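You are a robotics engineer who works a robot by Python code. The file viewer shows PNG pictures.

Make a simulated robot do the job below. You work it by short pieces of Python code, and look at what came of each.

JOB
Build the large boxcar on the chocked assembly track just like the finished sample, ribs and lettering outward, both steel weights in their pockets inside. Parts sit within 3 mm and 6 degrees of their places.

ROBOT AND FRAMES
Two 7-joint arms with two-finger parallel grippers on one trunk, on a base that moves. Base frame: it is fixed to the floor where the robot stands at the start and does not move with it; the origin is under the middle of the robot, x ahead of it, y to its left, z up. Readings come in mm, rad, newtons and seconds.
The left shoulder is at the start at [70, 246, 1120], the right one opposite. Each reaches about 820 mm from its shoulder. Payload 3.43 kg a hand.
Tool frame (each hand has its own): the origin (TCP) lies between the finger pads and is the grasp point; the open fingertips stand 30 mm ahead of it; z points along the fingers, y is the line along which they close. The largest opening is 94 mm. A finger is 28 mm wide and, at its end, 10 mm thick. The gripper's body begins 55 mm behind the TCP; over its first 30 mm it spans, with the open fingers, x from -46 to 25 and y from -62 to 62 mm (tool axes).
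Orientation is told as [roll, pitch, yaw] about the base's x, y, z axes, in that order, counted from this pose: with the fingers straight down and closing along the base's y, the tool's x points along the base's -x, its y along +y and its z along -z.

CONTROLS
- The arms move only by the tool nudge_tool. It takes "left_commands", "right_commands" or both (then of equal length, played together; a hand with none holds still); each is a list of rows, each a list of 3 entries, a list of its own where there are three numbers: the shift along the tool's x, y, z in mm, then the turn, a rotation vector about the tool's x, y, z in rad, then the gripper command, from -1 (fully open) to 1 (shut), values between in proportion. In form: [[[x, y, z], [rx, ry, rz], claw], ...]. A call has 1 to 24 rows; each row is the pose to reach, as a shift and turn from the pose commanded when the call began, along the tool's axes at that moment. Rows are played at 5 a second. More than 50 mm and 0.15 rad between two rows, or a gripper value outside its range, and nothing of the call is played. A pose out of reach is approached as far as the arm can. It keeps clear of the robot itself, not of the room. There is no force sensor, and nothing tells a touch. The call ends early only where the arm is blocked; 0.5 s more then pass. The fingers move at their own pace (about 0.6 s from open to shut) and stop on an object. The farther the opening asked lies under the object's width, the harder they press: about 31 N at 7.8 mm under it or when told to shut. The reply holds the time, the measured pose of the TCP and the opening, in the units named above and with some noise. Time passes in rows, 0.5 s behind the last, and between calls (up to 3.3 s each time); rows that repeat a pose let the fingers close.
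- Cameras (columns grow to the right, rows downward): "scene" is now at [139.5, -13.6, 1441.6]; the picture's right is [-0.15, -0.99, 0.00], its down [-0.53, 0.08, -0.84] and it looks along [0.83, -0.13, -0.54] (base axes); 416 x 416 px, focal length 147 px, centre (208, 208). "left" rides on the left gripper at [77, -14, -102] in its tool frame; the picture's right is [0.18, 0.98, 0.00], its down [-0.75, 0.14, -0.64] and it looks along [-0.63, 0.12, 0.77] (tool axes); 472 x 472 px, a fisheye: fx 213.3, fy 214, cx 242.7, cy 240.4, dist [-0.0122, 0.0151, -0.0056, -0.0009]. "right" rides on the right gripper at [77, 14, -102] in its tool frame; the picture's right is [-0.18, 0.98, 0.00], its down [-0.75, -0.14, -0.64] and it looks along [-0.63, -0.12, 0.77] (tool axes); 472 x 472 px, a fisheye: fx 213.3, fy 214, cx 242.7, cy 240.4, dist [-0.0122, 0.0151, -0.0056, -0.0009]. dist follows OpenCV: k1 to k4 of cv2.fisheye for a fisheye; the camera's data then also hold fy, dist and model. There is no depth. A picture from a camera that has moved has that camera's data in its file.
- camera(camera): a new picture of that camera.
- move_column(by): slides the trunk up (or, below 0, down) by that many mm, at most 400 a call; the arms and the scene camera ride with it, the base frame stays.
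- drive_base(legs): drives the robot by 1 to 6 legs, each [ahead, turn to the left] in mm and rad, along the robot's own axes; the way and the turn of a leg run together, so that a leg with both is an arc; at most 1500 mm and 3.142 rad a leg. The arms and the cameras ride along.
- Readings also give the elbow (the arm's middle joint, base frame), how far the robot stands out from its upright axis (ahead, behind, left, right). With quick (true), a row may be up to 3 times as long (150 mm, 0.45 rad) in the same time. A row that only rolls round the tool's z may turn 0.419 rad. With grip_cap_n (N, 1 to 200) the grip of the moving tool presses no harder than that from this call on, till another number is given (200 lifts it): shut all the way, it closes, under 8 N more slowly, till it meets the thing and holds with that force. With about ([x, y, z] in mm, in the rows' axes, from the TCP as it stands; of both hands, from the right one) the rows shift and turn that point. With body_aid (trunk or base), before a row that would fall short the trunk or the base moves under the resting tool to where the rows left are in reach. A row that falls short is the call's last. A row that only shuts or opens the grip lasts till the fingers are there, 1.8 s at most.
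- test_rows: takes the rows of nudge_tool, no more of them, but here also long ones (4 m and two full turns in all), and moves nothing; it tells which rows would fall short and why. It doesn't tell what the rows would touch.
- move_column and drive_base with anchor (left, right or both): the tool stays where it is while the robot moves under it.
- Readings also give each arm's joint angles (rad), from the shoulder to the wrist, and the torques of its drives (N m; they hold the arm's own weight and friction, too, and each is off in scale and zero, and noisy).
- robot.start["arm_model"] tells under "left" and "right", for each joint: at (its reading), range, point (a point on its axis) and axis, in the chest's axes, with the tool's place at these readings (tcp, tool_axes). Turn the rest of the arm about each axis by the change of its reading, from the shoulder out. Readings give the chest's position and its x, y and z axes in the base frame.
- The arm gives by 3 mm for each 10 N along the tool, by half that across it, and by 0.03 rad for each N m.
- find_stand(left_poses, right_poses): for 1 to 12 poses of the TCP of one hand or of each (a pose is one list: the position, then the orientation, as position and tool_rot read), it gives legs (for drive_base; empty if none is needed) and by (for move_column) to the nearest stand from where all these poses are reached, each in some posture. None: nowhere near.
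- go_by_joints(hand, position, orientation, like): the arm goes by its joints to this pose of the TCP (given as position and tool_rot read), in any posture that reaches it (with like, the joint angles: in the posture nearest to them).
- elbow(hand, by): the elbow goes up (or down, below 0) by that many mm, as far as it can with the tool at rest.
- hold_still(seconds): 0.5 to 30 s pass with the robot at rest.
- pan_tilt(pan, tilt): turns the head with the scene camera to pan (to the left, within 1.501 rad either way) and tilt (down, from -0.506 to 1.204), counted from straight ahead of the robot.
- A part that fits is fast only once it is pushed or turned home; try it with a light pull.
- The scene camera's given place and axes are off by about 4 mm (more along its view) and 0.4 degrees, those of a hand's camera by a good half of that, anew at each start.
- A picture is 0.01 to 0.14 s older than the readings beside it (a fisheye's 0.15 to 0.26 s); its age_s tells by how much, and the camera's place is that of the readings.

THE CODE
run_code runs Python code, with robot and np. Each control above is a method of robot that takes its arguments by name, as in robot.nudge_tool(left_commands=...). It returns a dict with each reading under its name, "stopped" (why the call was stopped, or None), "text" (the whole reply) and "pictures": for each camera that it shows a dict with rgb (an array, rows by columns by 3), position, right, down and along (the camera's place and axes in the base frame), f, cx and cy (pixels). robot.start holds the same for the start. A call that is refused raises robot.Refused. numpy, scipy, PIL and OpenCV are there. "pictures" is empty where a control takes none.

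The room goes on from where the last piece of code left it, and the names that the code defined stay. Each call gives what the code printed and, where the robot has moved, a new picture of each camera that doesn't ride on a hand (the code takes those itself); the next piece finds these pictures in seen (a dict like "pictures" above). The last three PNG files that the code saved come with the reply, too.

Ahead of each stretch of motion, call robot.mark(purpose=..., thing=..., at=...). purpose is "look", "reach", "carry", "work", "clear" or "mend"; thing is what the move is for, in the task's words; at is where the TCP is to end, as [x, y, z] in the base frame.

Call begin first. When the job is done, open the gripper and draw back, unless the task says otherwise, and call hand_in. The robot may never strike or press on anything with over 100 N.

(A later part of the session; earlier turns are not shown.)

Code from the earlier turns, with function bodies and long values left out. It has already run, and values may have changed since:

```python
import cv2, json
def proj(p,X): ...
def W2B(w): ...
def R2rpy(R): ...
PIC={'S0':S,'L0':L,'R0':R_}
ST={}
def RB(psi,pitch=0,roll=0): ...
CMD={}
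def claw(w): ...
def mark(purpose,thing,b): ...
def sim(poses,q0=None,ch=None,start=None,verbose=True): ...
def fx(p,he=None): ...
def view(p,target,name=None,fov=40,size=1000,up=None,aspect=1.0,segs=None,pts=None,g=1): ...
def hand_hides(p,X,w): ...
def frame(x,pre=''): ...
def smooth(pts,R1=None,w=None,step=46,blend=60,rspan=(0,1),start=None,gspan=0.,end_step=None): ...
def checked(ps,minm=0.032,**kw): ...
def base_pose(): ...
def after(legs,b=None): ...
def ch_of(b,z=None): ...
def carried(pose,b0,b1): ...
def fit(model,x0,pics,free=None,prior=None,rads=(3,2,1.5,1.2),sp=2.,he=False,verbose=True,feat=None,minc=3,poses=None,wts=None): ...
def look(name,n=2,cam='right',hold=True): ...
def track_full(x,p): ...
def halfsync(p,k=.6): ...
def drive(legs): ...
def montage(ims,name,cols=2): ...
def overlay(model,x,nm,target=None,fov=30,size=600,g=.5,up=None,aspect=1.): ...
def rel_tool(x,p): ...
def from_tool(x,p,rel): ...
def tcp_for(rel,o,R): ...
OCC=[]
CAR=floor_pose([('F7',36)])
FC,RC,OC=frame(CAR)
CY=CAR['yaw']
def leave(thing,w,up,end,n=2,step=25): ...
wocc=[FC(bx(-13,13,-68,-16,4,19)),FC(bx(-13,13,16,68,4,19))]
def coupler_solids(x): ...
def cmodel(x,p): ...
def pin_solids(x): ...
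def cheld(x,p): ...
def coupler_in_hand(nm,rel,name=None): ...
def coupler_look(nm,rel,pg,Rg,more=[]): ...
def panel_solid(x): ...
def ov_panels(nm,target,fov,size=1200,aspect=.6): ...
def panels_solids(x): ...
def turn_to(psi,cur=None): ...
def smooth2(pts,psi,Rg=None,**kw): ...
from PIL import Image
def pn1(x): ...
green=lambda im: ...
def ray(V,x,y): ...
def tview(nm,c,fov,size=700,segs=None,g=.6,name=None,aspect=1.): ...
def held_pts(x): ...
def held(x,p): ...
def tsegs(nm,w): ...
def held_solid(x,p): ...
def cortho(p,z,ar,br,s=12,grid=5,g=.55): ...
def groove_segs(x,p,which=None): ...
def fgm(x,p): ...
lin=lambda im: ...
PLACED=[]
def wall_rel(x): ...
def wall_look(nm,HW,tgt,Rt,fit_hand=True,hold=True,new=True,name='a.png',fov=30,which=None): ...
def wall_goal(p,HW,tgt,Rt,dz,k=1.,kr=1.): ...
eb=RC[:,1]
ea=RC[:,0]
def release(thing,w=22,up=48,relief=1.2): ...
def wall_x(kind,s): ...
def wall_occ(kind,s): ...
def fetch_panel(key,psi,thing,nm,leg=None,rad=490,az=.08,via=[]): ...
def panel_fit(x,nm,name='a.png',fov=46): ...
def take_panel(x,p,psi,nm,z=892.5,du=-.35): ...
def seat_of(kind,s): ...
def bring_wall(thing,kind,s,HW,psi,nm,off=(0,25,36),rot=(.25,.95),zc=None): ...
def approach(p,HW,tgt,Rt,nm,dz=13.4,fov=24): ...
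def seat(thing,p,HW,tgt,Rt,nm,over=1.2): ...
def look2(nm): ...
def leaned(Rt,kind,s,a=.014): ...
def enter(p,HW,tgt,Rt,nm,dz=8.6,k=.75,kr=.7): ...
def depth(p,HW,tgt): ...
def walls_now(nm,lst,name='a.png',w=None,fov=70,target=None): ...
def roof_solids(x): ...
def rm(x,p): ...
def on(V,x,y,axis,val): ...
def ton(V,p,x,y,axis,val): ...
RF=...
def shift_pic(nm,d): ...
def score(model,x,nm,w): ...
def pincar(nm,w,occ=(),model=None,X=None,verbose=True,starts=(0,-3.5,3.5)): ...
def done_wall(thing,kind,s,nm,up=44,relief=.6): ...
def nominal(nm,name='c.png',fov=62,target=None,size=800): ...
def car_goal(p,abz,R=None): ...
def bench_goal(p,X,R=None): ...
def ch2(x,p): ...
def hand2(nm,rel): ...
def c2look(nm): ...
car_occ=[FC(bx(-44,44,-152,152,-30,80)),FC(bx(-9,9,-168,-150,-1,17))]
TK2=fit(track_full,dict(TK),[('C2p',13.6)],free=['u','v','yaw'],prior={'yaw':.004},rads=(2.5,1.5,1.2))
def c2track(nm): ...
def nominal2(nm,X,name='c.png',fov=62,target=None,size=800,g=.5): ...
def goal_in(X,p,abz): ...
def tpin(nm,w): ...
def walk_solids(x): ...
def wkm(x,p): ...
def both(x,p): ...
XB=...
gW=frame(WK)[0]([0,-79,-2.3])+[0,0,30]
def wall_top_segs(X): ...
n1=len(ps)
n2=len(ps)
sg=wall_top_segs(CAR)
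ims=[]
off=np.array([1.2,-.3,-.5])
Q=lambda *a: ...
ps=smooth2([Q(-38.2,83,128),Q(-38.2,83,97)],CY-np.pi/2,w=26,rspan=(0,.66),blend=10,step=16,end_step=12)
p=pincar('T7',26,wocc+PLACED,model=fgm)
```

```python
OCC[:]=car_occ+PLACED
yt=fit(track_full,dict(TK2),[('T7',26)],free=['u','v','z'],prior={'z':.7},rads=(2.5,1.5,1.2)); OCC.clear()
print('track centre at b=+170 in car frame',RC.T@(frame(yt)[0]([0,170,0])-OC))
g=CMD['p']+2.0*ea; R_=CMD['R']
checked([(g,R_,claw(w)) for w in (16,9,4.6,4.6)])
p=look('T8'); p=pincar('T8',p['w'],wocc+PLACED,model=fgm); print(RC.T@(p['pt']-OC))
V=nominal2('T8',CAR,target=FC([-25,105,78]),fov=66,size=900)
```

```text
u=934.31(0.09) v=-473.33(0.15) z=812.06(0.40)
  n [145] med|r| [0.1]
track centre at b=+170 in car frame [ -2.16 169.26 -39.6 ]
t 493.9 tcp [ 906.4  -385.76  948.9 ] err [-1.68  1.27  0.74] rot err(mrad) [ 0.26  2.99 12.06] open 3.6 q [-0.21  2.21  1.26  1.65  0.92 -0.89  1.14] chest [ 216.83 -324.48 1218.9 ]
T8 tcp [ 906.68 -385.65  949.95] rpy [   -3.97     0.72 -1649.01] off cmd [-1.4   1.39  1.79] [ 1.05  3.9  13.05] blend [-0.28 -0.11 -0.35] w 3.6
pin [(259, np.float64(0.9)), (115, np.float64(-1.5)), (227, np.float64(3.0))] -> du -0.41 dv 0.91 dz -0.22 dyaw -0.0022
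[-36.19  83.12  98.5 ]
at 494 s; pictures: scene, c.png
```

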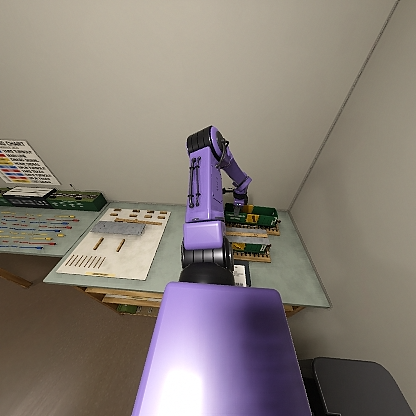

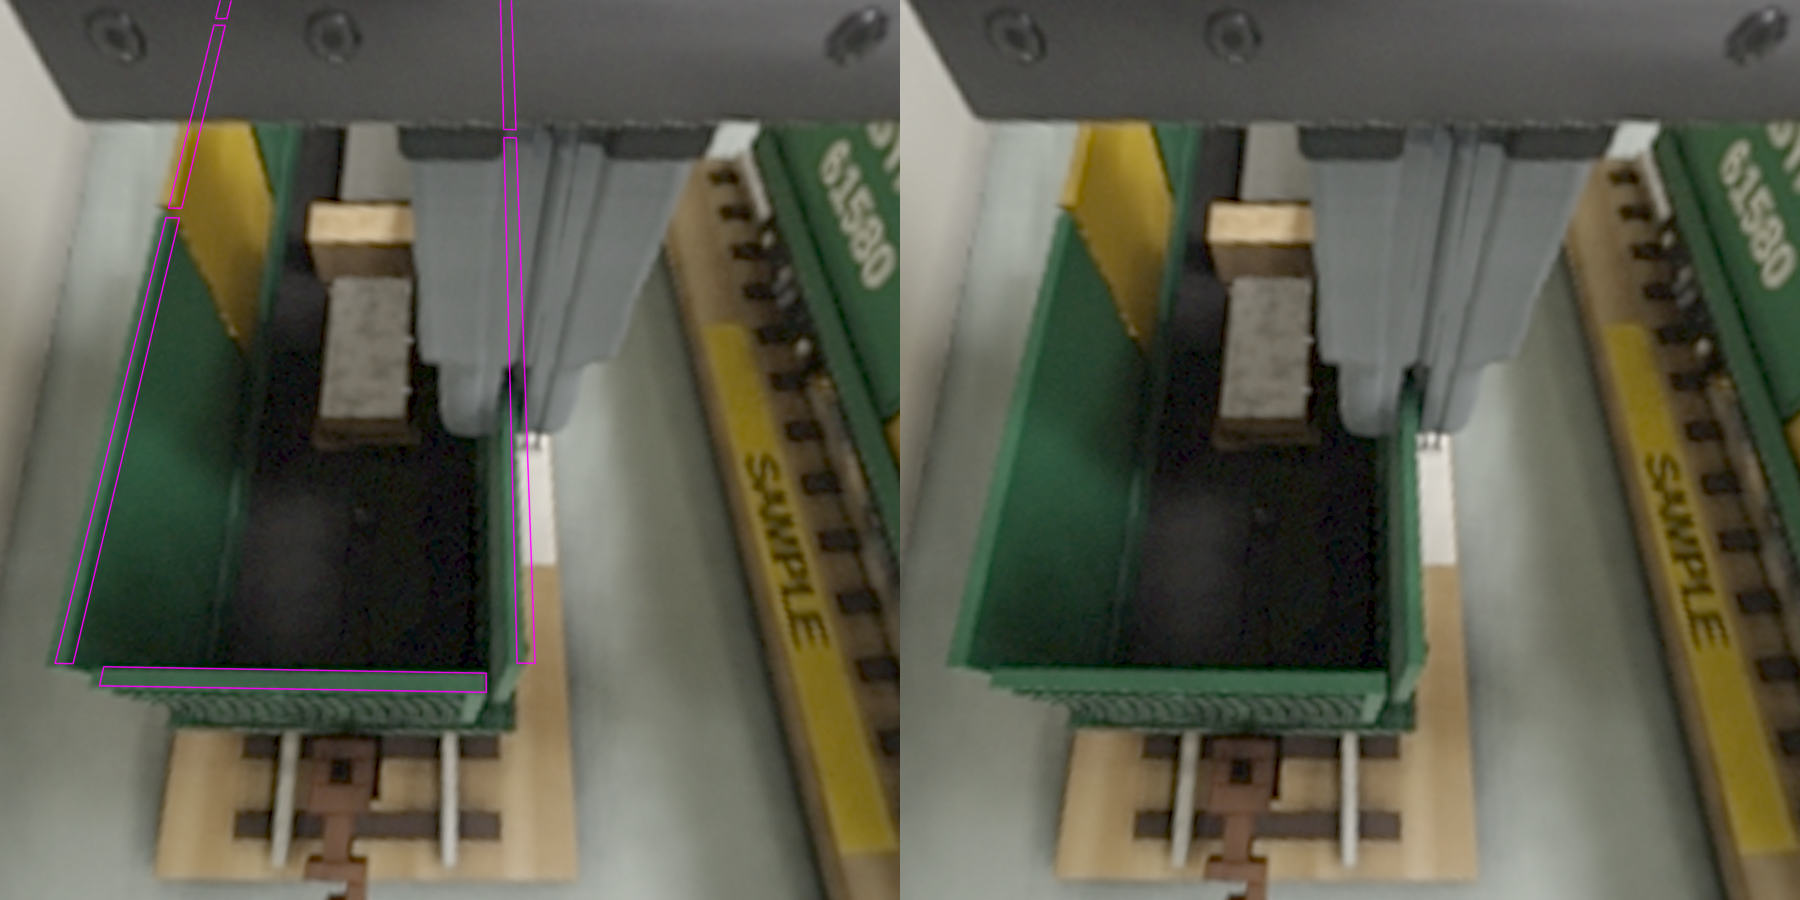

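```python
top=CMD['p']+[0,0,46]+10*ea
mark('clear','lettered side wall',top)
g=CMD['p']-.6*ea
checked([(g,CMD['R'],claw(26))]*3+smooth([g+[0,0,26],top],step=18,blend=8,start=(g,CMD['R'],claw(26))))
p=look('T9'); p=pincar('T9',p['w'],wocc+PLACED,model=fgm); print(RC.T@(p['pt']-OC))
V=nominal2('T9',CAR,target=FC([-15,85,78]),fov=62,size=900)
```

```text
t 496.5 tcp [ 916.16 -388.22  995.7 ] err [-1.87 -0.28  1.54] rot err(mrad) [ 0.26  2.99 12.06] open 25.8 q [-0.24  2.29  1.24  1.62  0.92 -1.01  1.21] chest [ 216.93 -324.46 1219.2 ]
T9 tcp [ 916.98 -387.69  996.43] rpy [   -3.76     2.45 -1648.46] off cmd [-1.05  0.25  2.27] [ 2.76  3.54 13.6 ] blend [-0.62 -0.5  -0.03] w 25.8
pin [(202, np.float64(0.3)), (97, np.float64(-2.8)), (203, np.float64(0.2))] -> du -0.16 dv 0.20 dz -0.32 dyaw 0.0003
[-25.84  82.79 145.09]
at 497 s; pictures: scene, c.png
```

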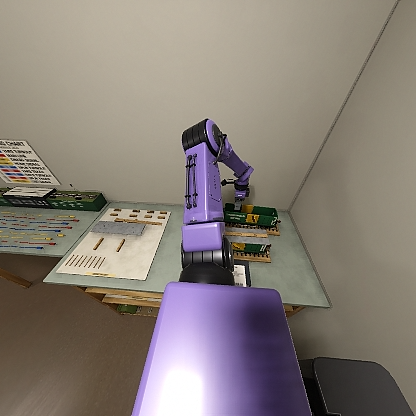

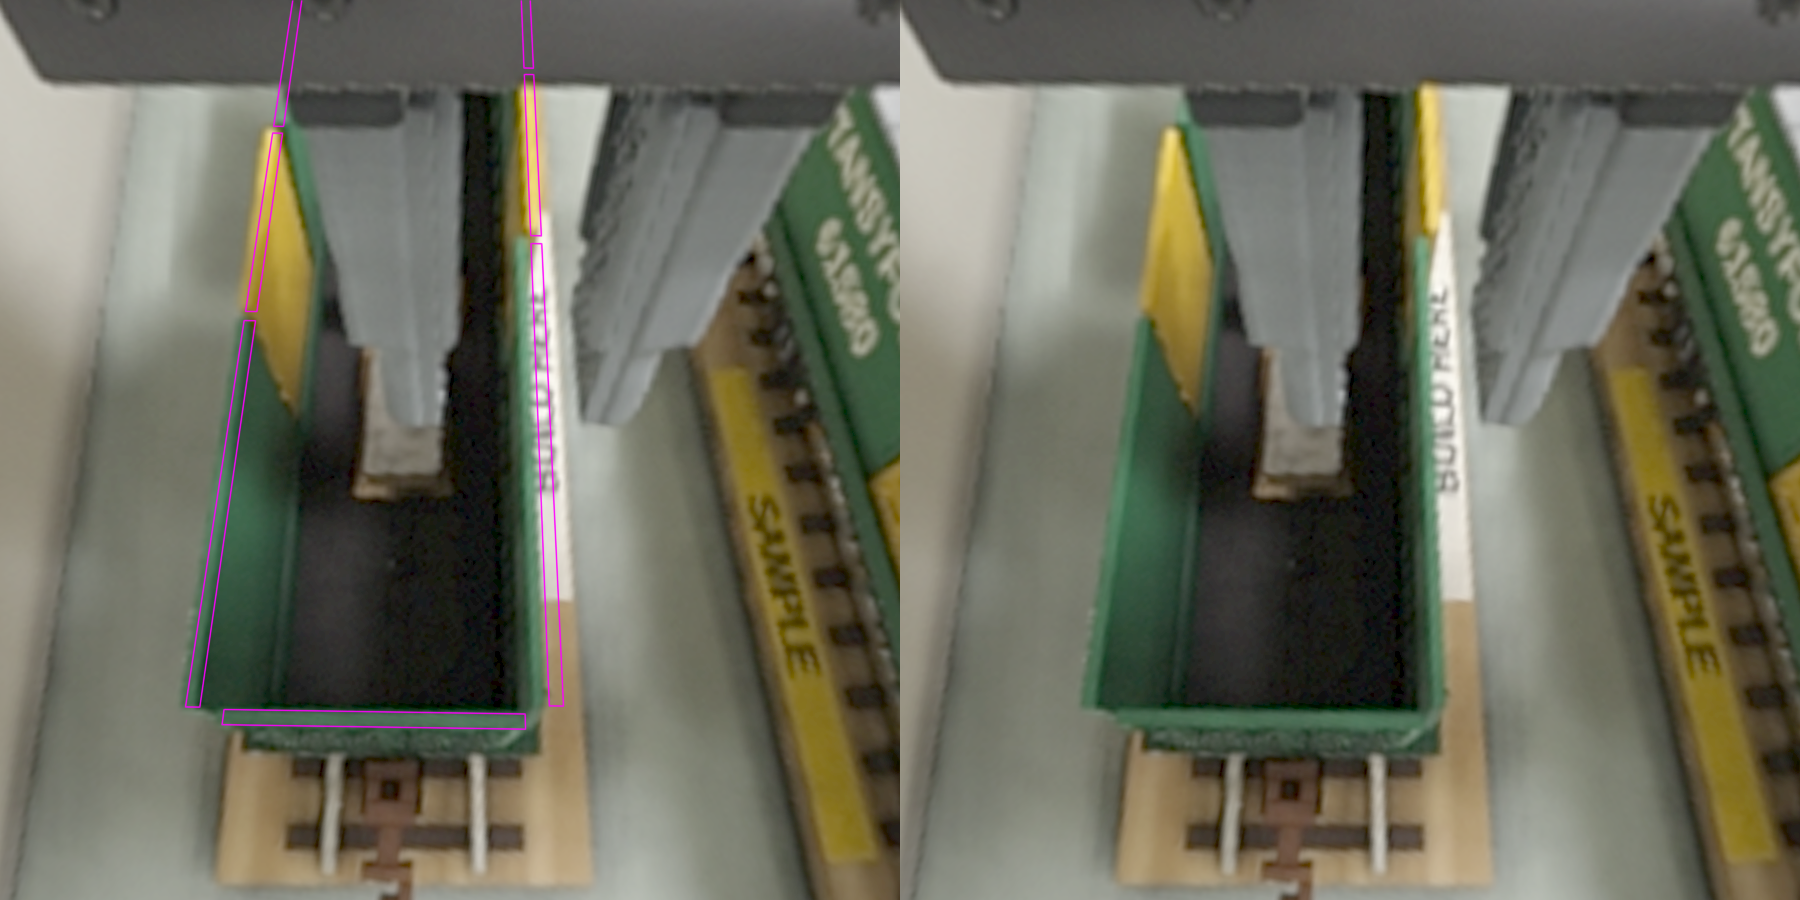

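```python
Fr,Rr,Or=frame(RF); res=[]
for nm in PIC:
    try: p=fx(nm)
    except Exception as e: continue
    if 'pt' not in p: continue
    for lab,a,nrm in [('-u',[-36,b,-5],[-1,0,0]) for b in(-120,0,120)]+[('+u',[36,b,-5],[1,0,0]) for b in(-120,0,120)]+[('-v',[0,-145,-5],[0,-1,0]),('+v',[0,145,-5],[0,1,0])]:
        X=Fr(a); d=p['position']-X; h=d@np.array(nrm)
        if h<=0: continue
        el=np.degrees(np.arctan2(d[2],h)); q=proj(p,X[None])[0]; n=p['rgb'].shape[0]
        if p.get('model')=='fisheye':
            if np.hypot(q[0]-242.7,q[1]-240.4)>228: continue
            if not p.get('left') and hand_hides(p,X[None],p.get('w',40))[0]: continue
        elif not(0<q[0]<n and 0<q[1]<n): continue
        if el<40: res.append((round(el),round(np.linalg.norm(d)),nm,lab,a[1]))
for r in sorted(res)[:45]: print(r)
print('left hand',W2B(np.array(ST['left_position'])),ST['left_tool_rot'])
```

```text
(22, 597, 'R4', '-v', -145)
(36, 272, 'K1x', '-u', -120)
(39, 285, 'K1', '-u', -120)
(40, 240, 'H1g', '-u', 0)
(40, 387, 'R3', '-v', -145)
left hand [   6.31  216.07 1155.3 ] [0.0, 0.0, 1.395]
at 497 s; pictures: none, as the robot has not moved
```

```python
ims=[]
for nm,t,fov in [('R4',Fr([0,-150,-4]),16),('K1x',Fr([-40,-130,-4]),26),('K1',Fr([-40,-130,-4]),26),('H1g',Fr([-40,-60,-4]),36),('R3',Fr([0,-150,-4]),22),('C2a',Fr([40,60,-4]),30)]:
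    ims.append(view(fx(nm),t,None,fov,600,g=.5))
montage(ims,'a.png',cols=3)
r=robot.camera(camera='left'); Image.fromarray(r['pictures']['left']['rgb']).resize((700,700)).save('b.png'); pl=r['pictures']['left']; print(W2B(pl['position']),W2B(np.array(pl['along'])))
```

```text
[  20.74  137.68 1256.  ] [-0.12  0.63 -0.77]
at 497 s; pictures: a.png, b.png
```

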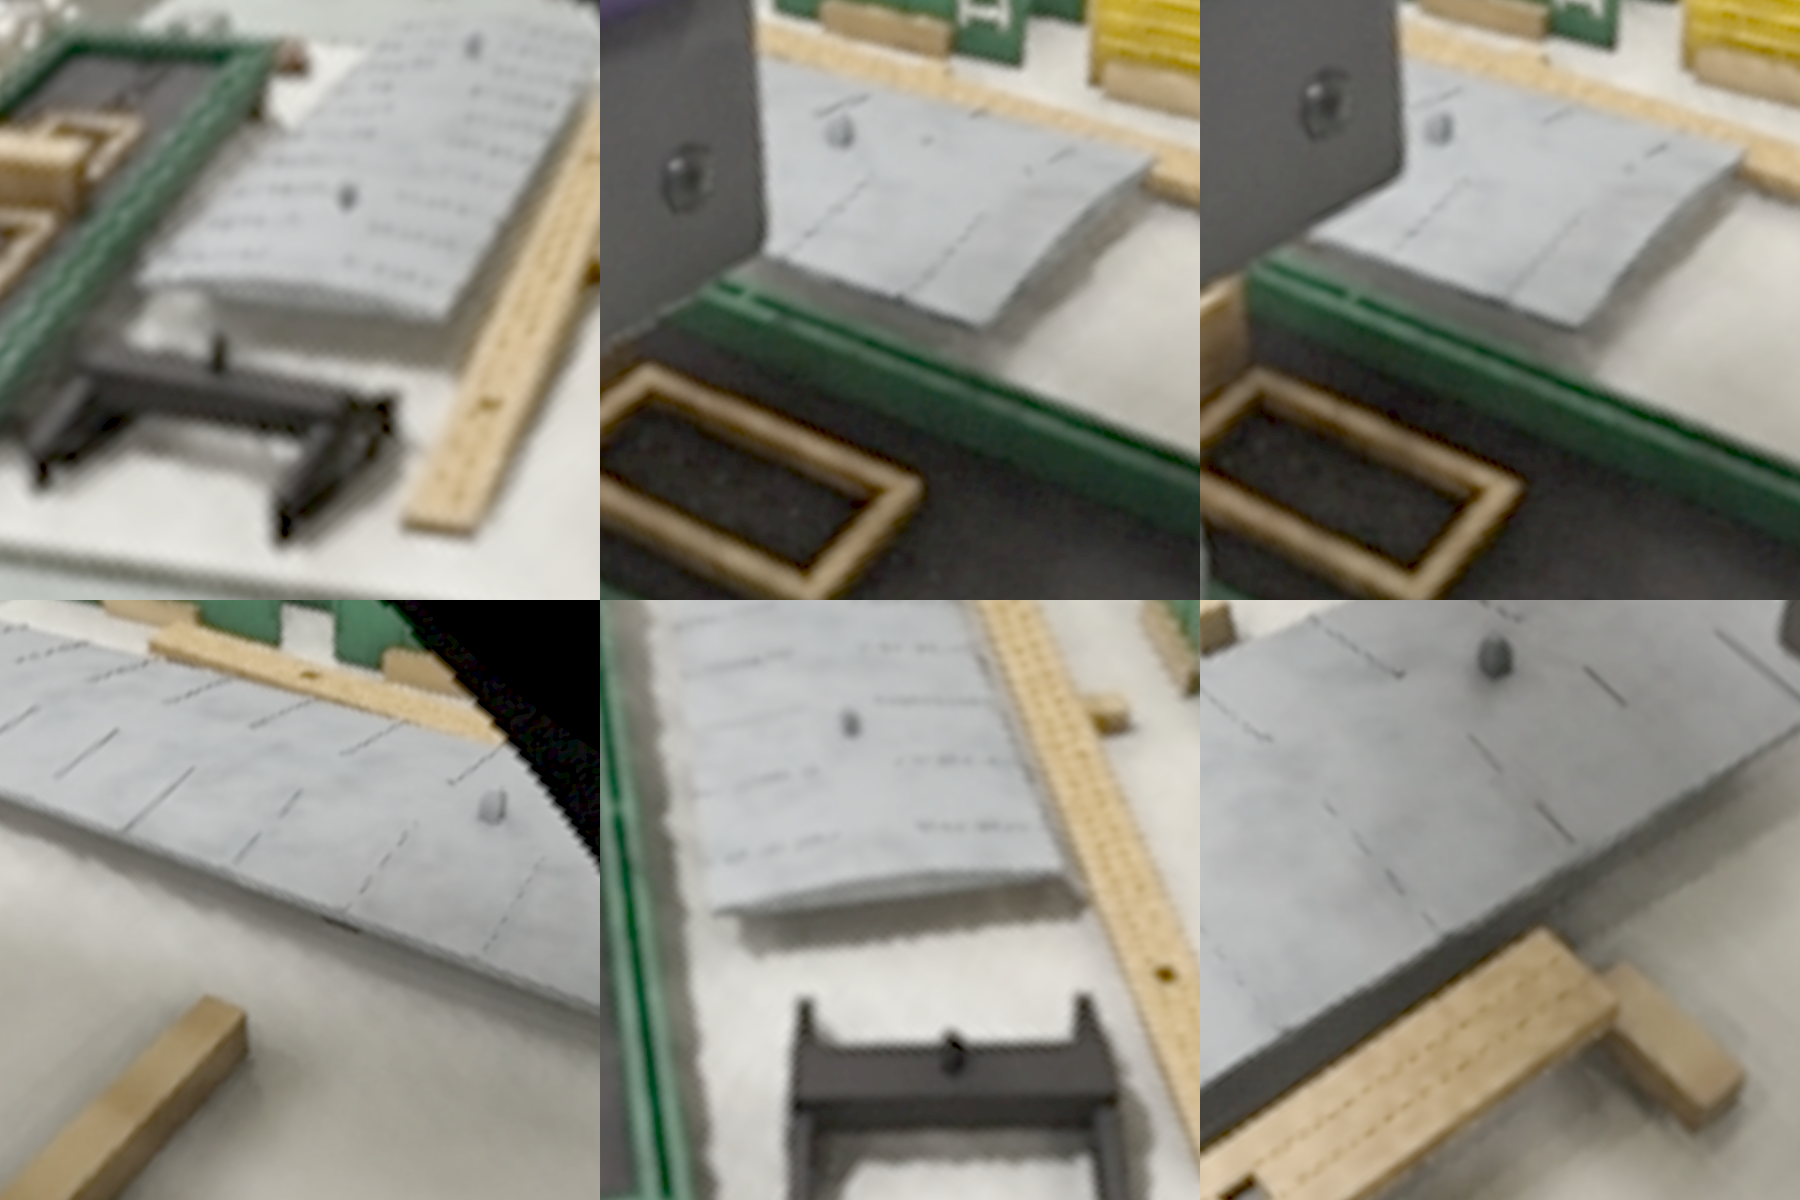

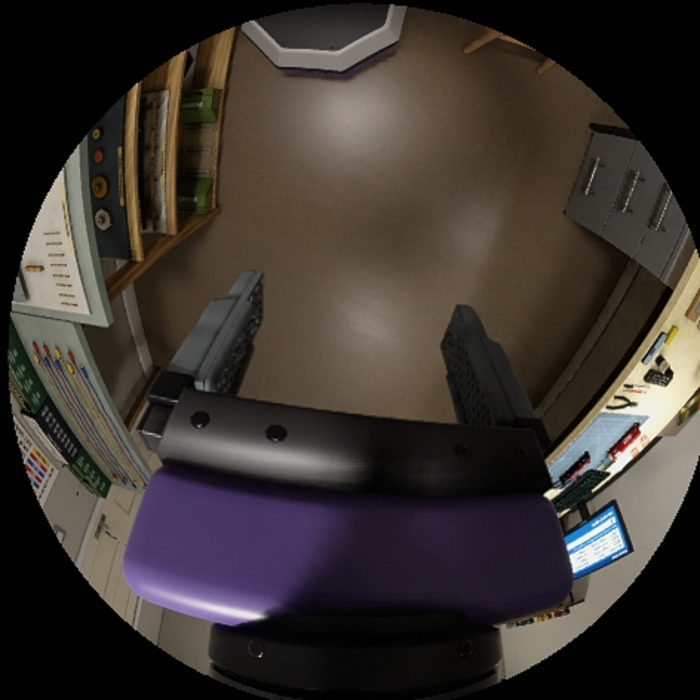

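```python
cur=(CMD['p'],CMD['R'],CMD['g']); qe=ST['right_joint angles']
for leg in ([470,.1],[500,.1],[470,.15],[500,.15],[470,.2],[500,.2],[530,.15]):
    b1=after([leg]); c=carried(cur,base_pose(),b1)
    p2=smooth2([gW+[0,0,45]],-np.pi/2,start=c,rspan=(0,.9)); p2+=smooth([gW,gW+[0,0,50],np.array([836.6,234,890.]),np.array([836.6,234,862.]),np.array([837.6,313,900.]),np.array([837.6,313,853.]),np.array([837.6,313,975.])],start=p2[-1],blend=2)
    o2=sim(p2,q0=qe,ch=ch_of(b1),start=c,verbose=False); print(leg,np.round(b1,2),c[0],'min margin %.2f err %.1f elbow %.0f'%(o2[:,11].min(),o2[:,10].max(),o2[:,9].min()),o2[-4,:7])
```

```text
[470, 0.1] [194.86 144.83   1.67] [898.8  151.65 994.16] min margin 0.05 err 0.0 elbow 1284 [-0.52  2.21  1.88  1.77  0.76 -0.52  1.41]
[500, 0.1] [193.45 174.78   1.67] [897.39 181.61 994.16] min margin 0.07 err 0.0 elbow 1274 [-0.43  2.18  1.78  1.78  0.78 -0.52  1.32]
[470, 0.15] [183.15 143.88   1.72] [885.87 185.88 994.16] min margin 0.11 err 0.0 elbow 1266 [-0.44  2.15  1.77  1.7   0.76 -0.57  1.42]
[500, 0.15] [181.   173.78   1.72] [883.71 215.78 994.16] min margin 0.14 err 0.0 elbow 1252 [-0.36  2.13  1.66  1.71  0.79 -0.57  1.33]
[470, 0.2] [171.49 142.55   1.77] [871.23 219.62 994.16] min margin 0.18 err 0.0 elbow 1242 [-0.36  2.1   1.64  1.63  0.77 -0.62  1.42]
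[500, 0.2] [168.59 172.36   1.77] [868.33 249.43 994.16] min margin 0.20 err 0.0 elbow 1219 [-0.27  2.07  1.52  1.63  0.8  -0.62  1.34]
[530, 0.15] [178.84 203.67   1.72] [881.56 245.67 994.16] min margin 0.16 err 0.0 elbow 1232 [-0.28  2.11  1.54  1.71  0.82 -0.58  1.24]
at 497 s; pictures: none, as the robot has not moved
```

```python
mark('reach','roofwalk',gW)
drive([[480,.18]])
p=look('V1')
Image.fromarray(overlay(both,dict(XB,kt=3.,kw=8.8,z=816.8),'V1',target=[870,270,825],fov=88,size=1100,up=-p['Rt'][:,0],g=.8)['rgb']).save('a.png')
```

```text
base [175.481, 146.699, 1.75] planned [175.28, 153.08, 1.748] legs [[480.0, 0.18]] tcp [876.84 210.89 994.4 ]
V1 tcp [875.35 212.71 995.19] rpy [   -4.34     2.41 -1467.  ] off cmd [-1.36  1.64  0.59] [ 0.13  4.21 13.18] blend [-0.18 -0.39  0.21] w 25.8
at 500 s; pictures: scene, a.png
```

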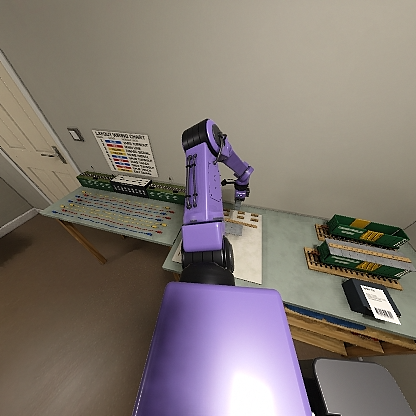

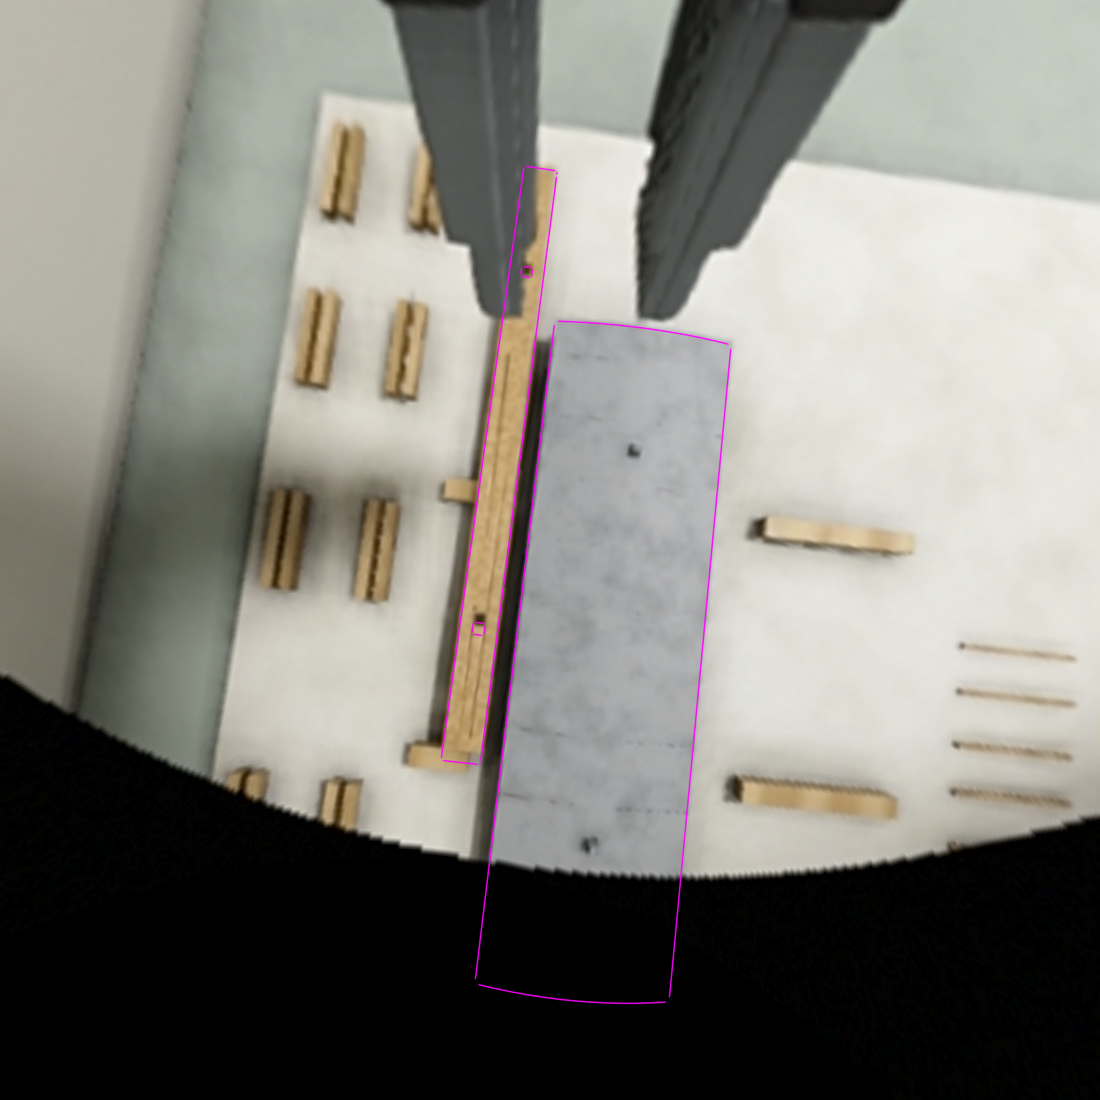

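```python
p=fx('V1'); OCC.clear()
XV=fit(both,dict(XB,kt=3.,kw=8.8,z=816.8,v=217.4,hc=89.5,kl=149),[('V1',25.8)],free=['u','v','yaw','kl','hc','kw','Ru','Rv','Ryaw'],rads=(3,2,1.5,1.2),sp=2.)
def roof_of(x): return dict(RF,u=x['Ru'],v=x['Rv'],z=x['Rz'],yaw=x['Ryaw'])
Fr=frame(roof_of(XV))[0]; Fw=frame(XV)[0]
def peg_segs(F,hc,h=2.2,z0=6.2,z1=10.,z2=13.):
    sg=[]
    for c in(-hc,hc):
        cs=[(-h,-h),(h,-h),(h,h),(-h,h)]
        for i in range(4):
            a,b=cs[i],cs[(i+1)%4]; sg+=[(F([a[0],c+a[1],z0]),F([b[0],c+b[1],z0]))]
        sg+=[(F([0,c,z0]),F([0,c,z2]),(0,255,255))]
    return sg
p['name']='V1'; p['x0']=dict(XV); sg=[s[:2] for s in both(XV,p)]+peg_segs(Fr,XV['hc'])
T_=[Fw([0,-XV['hc'],3]),Fw([0,XV['hc'],3]),Fr([0,-90,8]),Fr([0,90,8])]
montage([view(p,t,None,7,450,up=[0,1,0],g=.8,segs=sg) for t in T_]+[view(p,t,None,7,450,up=[0,1,0],g=.8) for t in T_],'a.png',cols=4)
```

```text
u=898.01(0.09) v=215.98(0.69) yaw=-0.0138(0.0011) kl=149.57(0.69) hc=90.41(0.92) kw=9.05(0.08) Ru=837.17(0.09) Rv=311.20(0.29) Ryaw=-0.0141(0.0012)
  n [464] med|r| [0.18]
at 500 s; pictures: a.png
```

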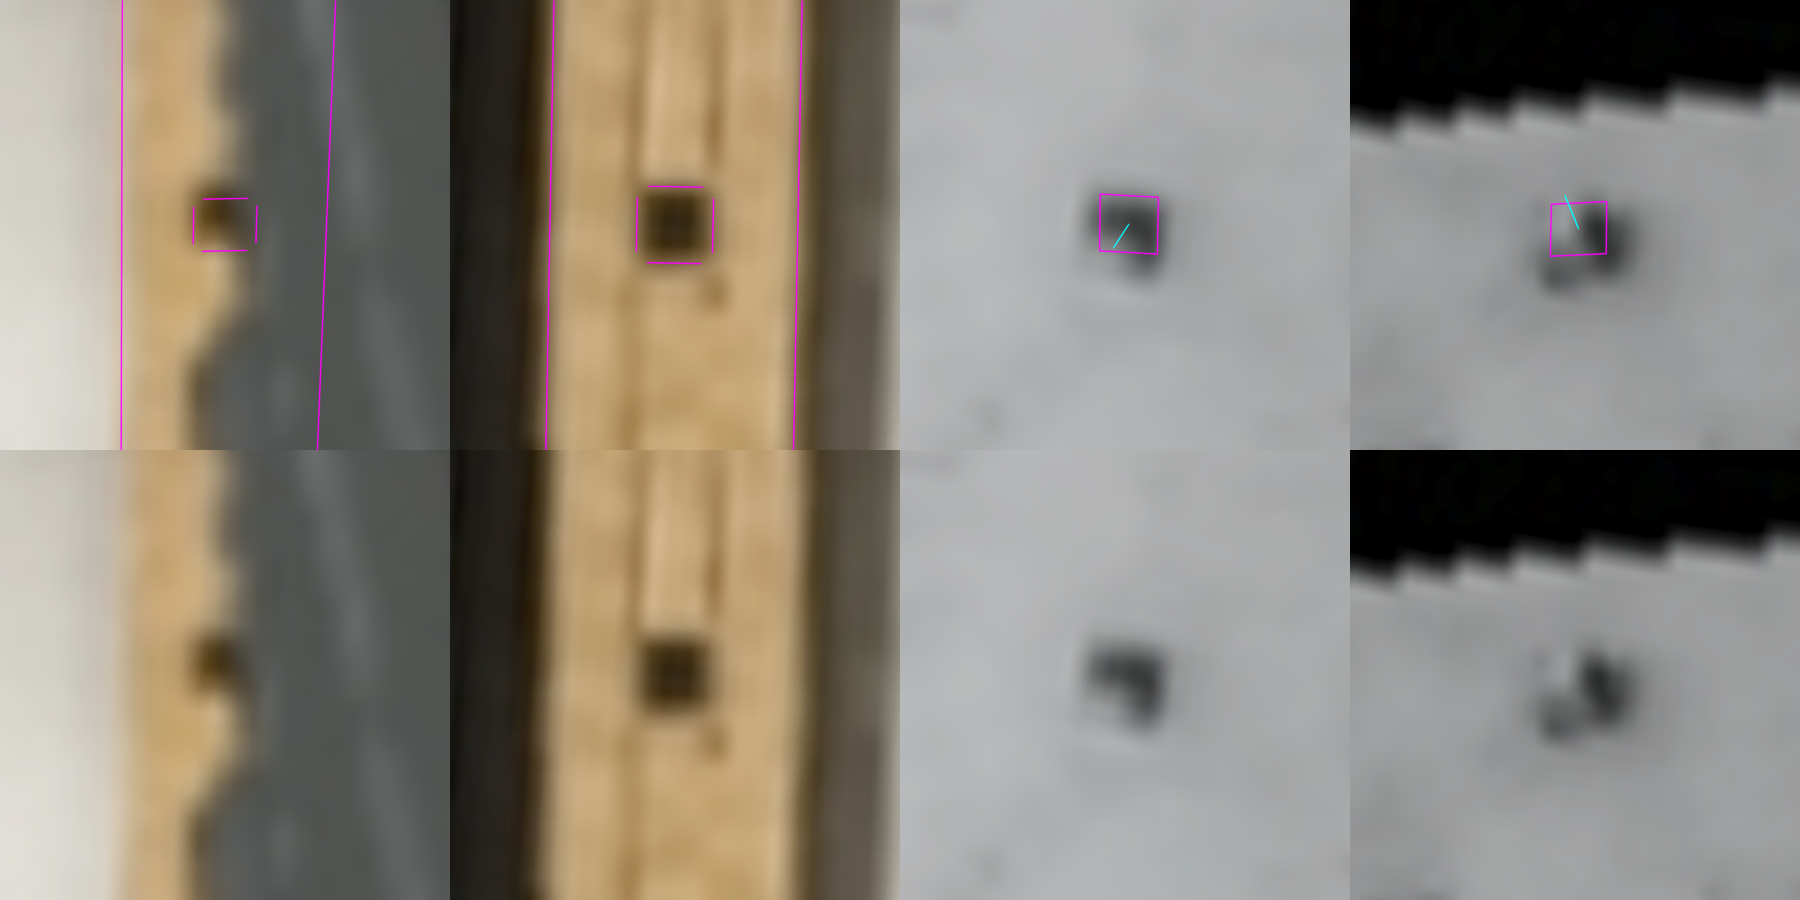

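```python
XV.update(hc=90.,kl=149.8,v=216.3,kw=9.,ho=2.6)
def walk_grip(x,b=-78.,under=2.2):
    F,R,o=frame(x); Rg=R@RB(-np.pi/2); return F([.4,b,30-under]),Rg
g,Rg=walk_grip(XV); print(g,R2rpy(Rg))
halfsync(p)
mark('reach','roofwalk',g)
checked(smooth([g+[0,0,60],g+[0,0,30]],Rg,w=31,rspan=(0,.8),end_step=15,blend=25))
p=look('V2'); OCC.clear()
X2=fit(both,dict(XV),[('V2',31)],free=['u','v','z','yaw','rx','Ru','Rv','Rz','Ryaw'],prior={'z':1.,'Rz':1.,'rx':.006},rads=(3,2,1.5,1.2),sp=1.5)
montage([overlay(both,X2,'V2',target=g+[0,30,-25],fov=66,size=900,up=-p['Rt'][:,0],g=.8),view(p,g+[0,30,-25],None,66,900,up=-p['Rt'][:,0],g=.8)],'a.png')
print('tcp in plank frame',frame(X2)[1].T@(p['pt']-frame(X2)[2]))
```

```text
[897.3  136.6  839.26] [ 0.    0.07 -1.58]
t 502.0 tcp [895.62 139.04 868.6 ] err [-1.69  2.44 -0.66] rot err(mrad) [-3.67  1.04  6.68] open 30.8 q [ 0.12  1.83  0.8   1.29  1.24 -1.02  1.06] chest [ 175.71  148.87 1218.7 ]
V2 tcp [896.37 138.14 869.42] rpy [    0.92    66.24 -1576.83] off cmd [-0.94  1.54  0.16] [-1.45 -0.9   7.72] blend [-0.75  0.9  -0.52] w 30.8
u=897.12(0.06) v=217.13(0.73) z=817.09(0.58) yaw=-0.0144(0.0008) rx=0.0677(0.0047) Ru=836.21(0.16) Rv=312.36(0.13) Rz=826.55(0.20) Ryaw=-0.0133(0.0016)
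  n [472] med|r| [0.1]
tcp in plank frame [  0.39 -75.28  57.55]
at 503 s; pictures: scene, a.png
```

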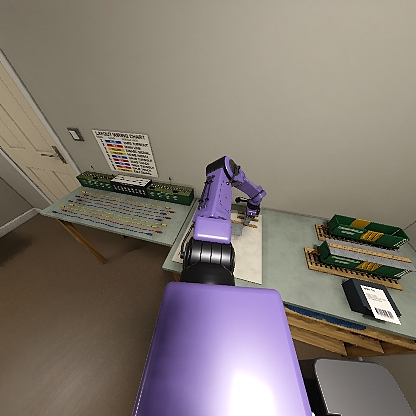

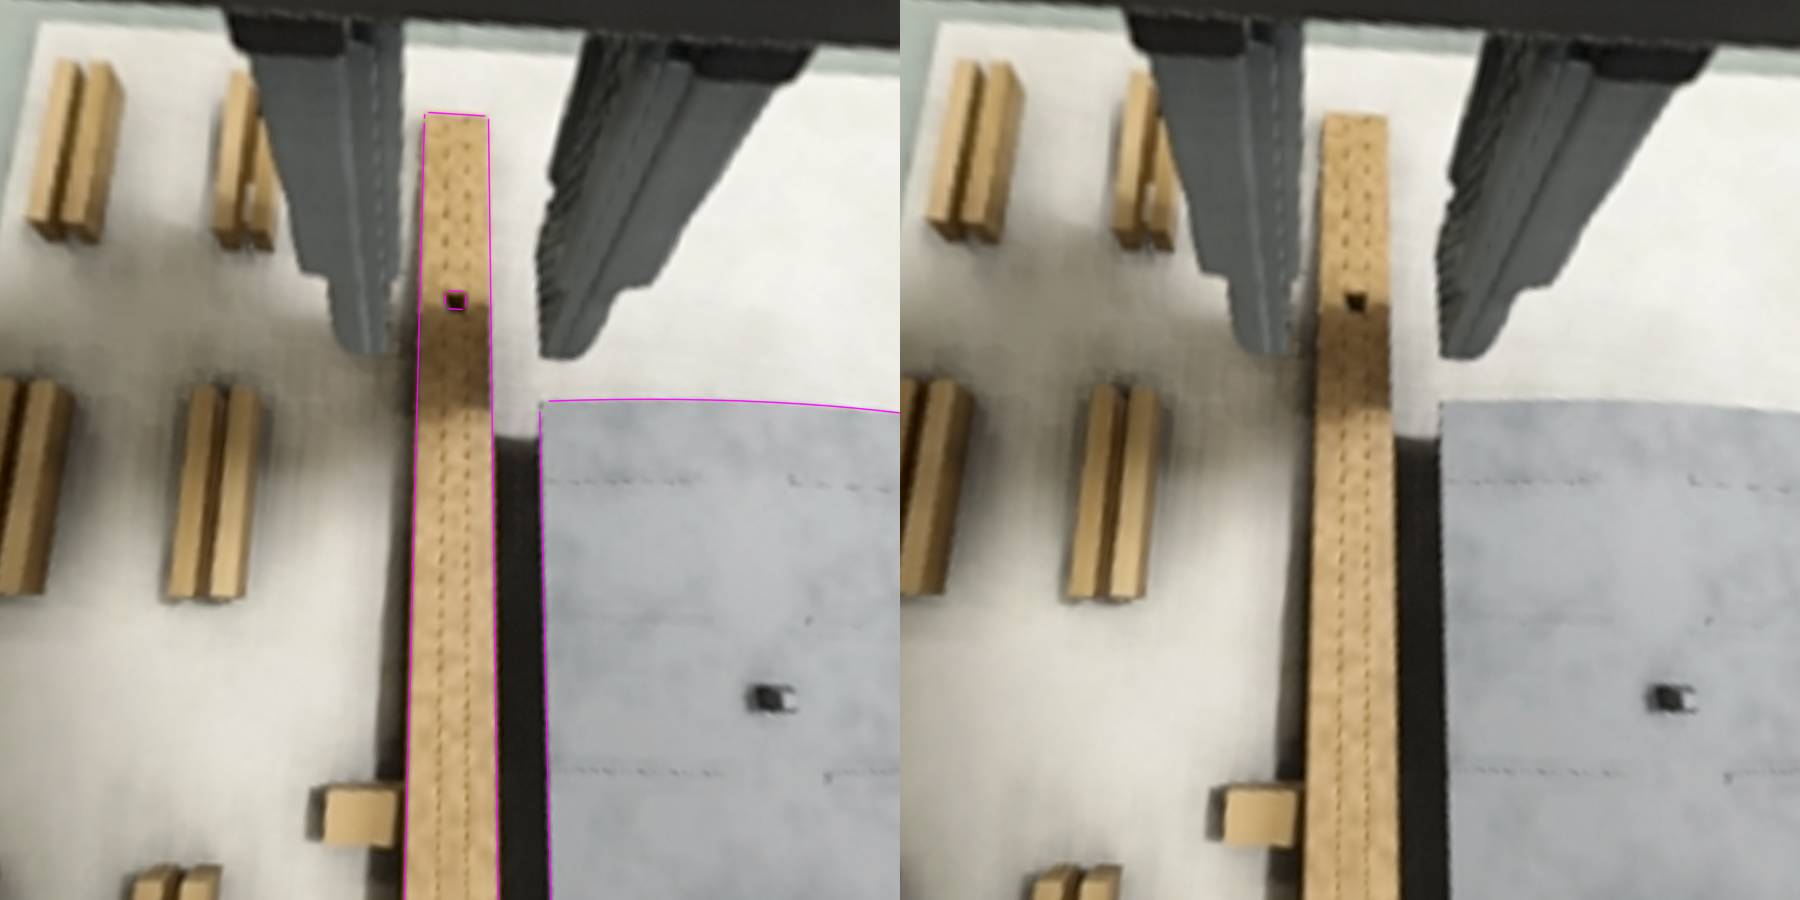

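```python
gX,RX=walk_grip(X2,b=-78.8,under=2.2)
g,Rg=bench_goal(p,gX,RX)
checked(smooth([g],Rg,step=14,end_step=7)+[(g,Rg,1.)]*3,grip_cap_n=200)
p=look('V3'); OCC.clear()
X3=fit(both,dict(X2),[('V3',p['w'])],free=['u','v','z','yaw','rx','Ru','Rv','Rz','Ryaw'],prior={'z':1.,'Rz':1.,'rx':.006},rads=(3,2,1.5,1.2),sp=1.5)
montage([overlay(both,X3,'V3',target=gX+[0,30,-25],fov=66,size=900,up=-p['Rt'][:,0],g=.7),view(p,gX+[0,30,-25],None,66,900,up=-p['Rt'][:,0],g=.7)],'a.png')
print('tcp in plank frame',frame(X3)[1].T@(p['pt']-frame(X3)[2]),ST['right_joint torques'])
```

```text
t 504.4 tcp [895.49 136.88 838.8 ] err [-1.81  1.79 -0.54] rot err(mrad) [-4.11  0.14  7.98] open 16.9 q [ 0.17  1.74  0.73  1.24  1.31 -1.02  1.05] chest [ 175.94  148.71 1218.7 ]
V3 tcp [896.16 136.1  840.42] rpy [   -0.86    65.04 -1586.07] off cmd [-1.14  1.    1.08] [-4.08  0.01  6.89] blend [-0.67  0.79 -0.92] w 16.9
u=897.23(0.07) v=216.24(0.69) z=818.24(0.51) yaw=-0.0180(0.0013) rx=0.0676(0.0056) Ru=837.29(0.17) Rv=311.65(0.12) Rz=826.58(0.17) Ryaw=-0.0139(0.0017)
  n [325] med|r| [0.08]
tcp in plank frame [  0.37 -78.47  27.55] [-4.39, 22.89, -3.84, -2.33, 0.14, -0.06, 0.05]
at 505 s; pictures: scene, a.png
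```

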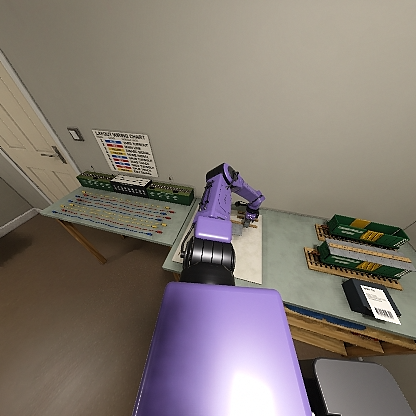

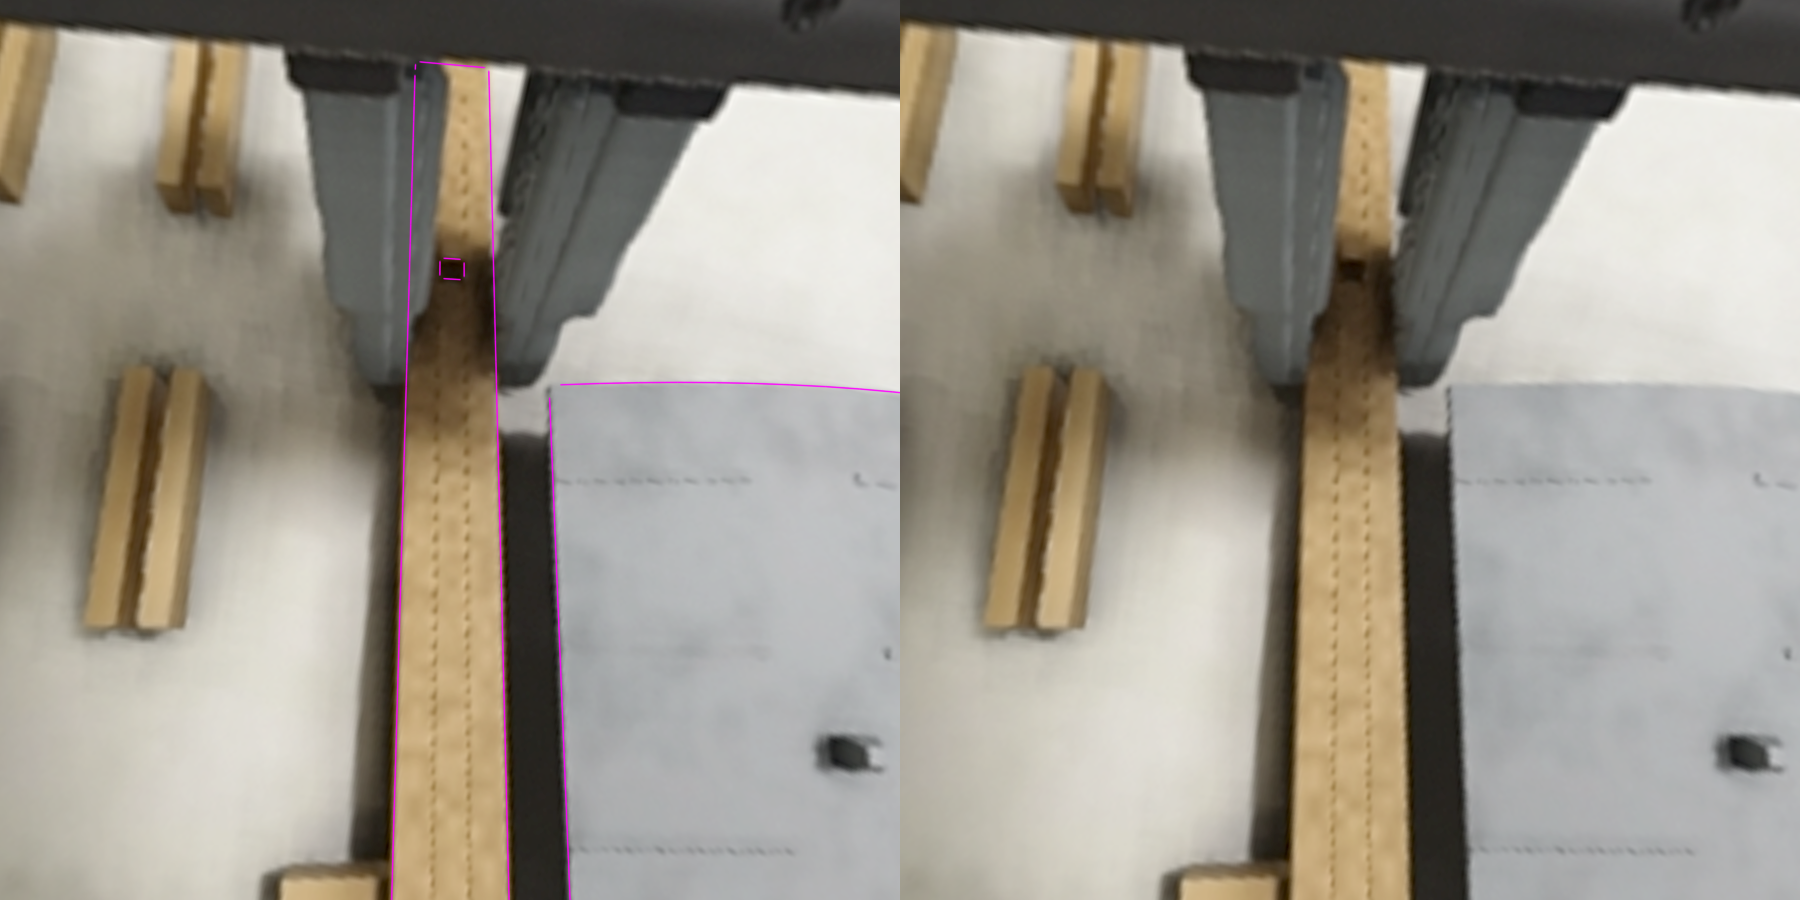

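```python
relW=rel_tool(X3,p)
RFn=roof_of(X3); Fr,Rr,Or=frame(RFn)
pg,Rt=tcp_for(relW,Fr([0,0,6.2]),Rr); print(pg,R2rpy(Rt))
g,Rg=bench_goal(p,pg,Rt); g=g+.5*(p['pt']-CMD['p'])*[0,0,0]
mark('carry','roofwalk',g)
p0=CMD['p']; hv=g+[0,0,18]
ps=smooth([np.r_[p0[:2],hv[2]+4],hv],Rg,step=20,blend=16,rspan=(.05,.4),end_step=12)
for q in ps: print(q[0],R2rpy(q[1]))
checked(ps)
p=look('V4'); OCC.clear()
xw=from_tool(X3,p,relW); Fw=frame(xw)[0]; OCC[:]=[]
X4=fit(both,xw,[('V4',p['w'])],free=['u','v','z','yaw','rx','Ru','Rv','Rz','Ryaw'],prior={'z':.5,'v':.7,'Rz':1.,'rx':.02},rads=(3,2,1.5,1.2),sp=1.5)
montage([overlay(both,X4,'V4',target=p['pt']+[0,25,-28],fov=70,size=900,up=-p['Rt'][:,0],g=.7),view(p,p['pt']+[0,25,-28],None,70,900,up=-p['Rt'][:,0],g=.7)],'a.png')
def walk_on_roof(X):
    Fw=frame(X)[0]; Fr,Rr,Or=frame(roof_of(X))
    for b in(-90,90): print('hole',b,'in roof frame',Rr.T@(Fw([0,b,0])-Or)-[0,b,6.2])
print('tcp in plank frame',frame(X4)[1].T@(p['pt']-frame(X4)[2]),'pred rx',xw['rx']); walk_on_roof(X4)
```

```text
[836.56 233.19 860.32] [-0.   -0.   -1.58]
[897.3  135.1  858.55] [-0.    0.05 -1.59]
[895.31 138.33 876.83] [-0.    0.03 -1.59]
[885.78 153.85 880.47] [-0.    0.   -1.59]
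[875.74 170.21 879.79] [-0.    0.   -1.59]
[865.7  186.57 879.12] [-0.    0.   -1.59]
[855.66 202.93 878.45] [-0.    0.   -1.59]
[845.62 219.29 877.77] [-0.    0.   -1.59]
[837.7  232.19 877.24] [-0.    0.   -1.59]
t 507.0 tcp [835.59 233.36 878.1 ] err [-2.11  1.17  0.86] rot err(mrad) [-5.53 -1.58  9.86] open 17.0 q [-0.13  2.12  1.34  1.7   0.83 -0.62  1.2 ] chest [ 175.91  148.9  1218.4 ]
V4 tcp [836.11 233.34 878.81] rpy [    0.6      1.05 -1577.12] off cmd [-1.59  1.15  1.57] [-0.47 -1.25 11.73] blend [-0.71 -0.02 -0.11] w 17.0
u=836.45(0.05) v=311.89(0.57) z=851.55(0.37) yaw=-0.0079(0.0015) rx=0.0054(0.0093) Ru=836.19(0.05) Rv=314.16(0.66) Rz=827.02(0.15) Ryaw=-0.0123(0.0011)
  n [349] med|r| [0.08]
tcp in plank frame [  0.32 -78.4   27.67] pred rx 0.0036206934506694734
hole -90 in roof frame [ 0.69 -2.26 17.85]
hole 90 in roof frame [-0.1  -2.27 18.82]
at 508 s; pictures: scene, a.png
```

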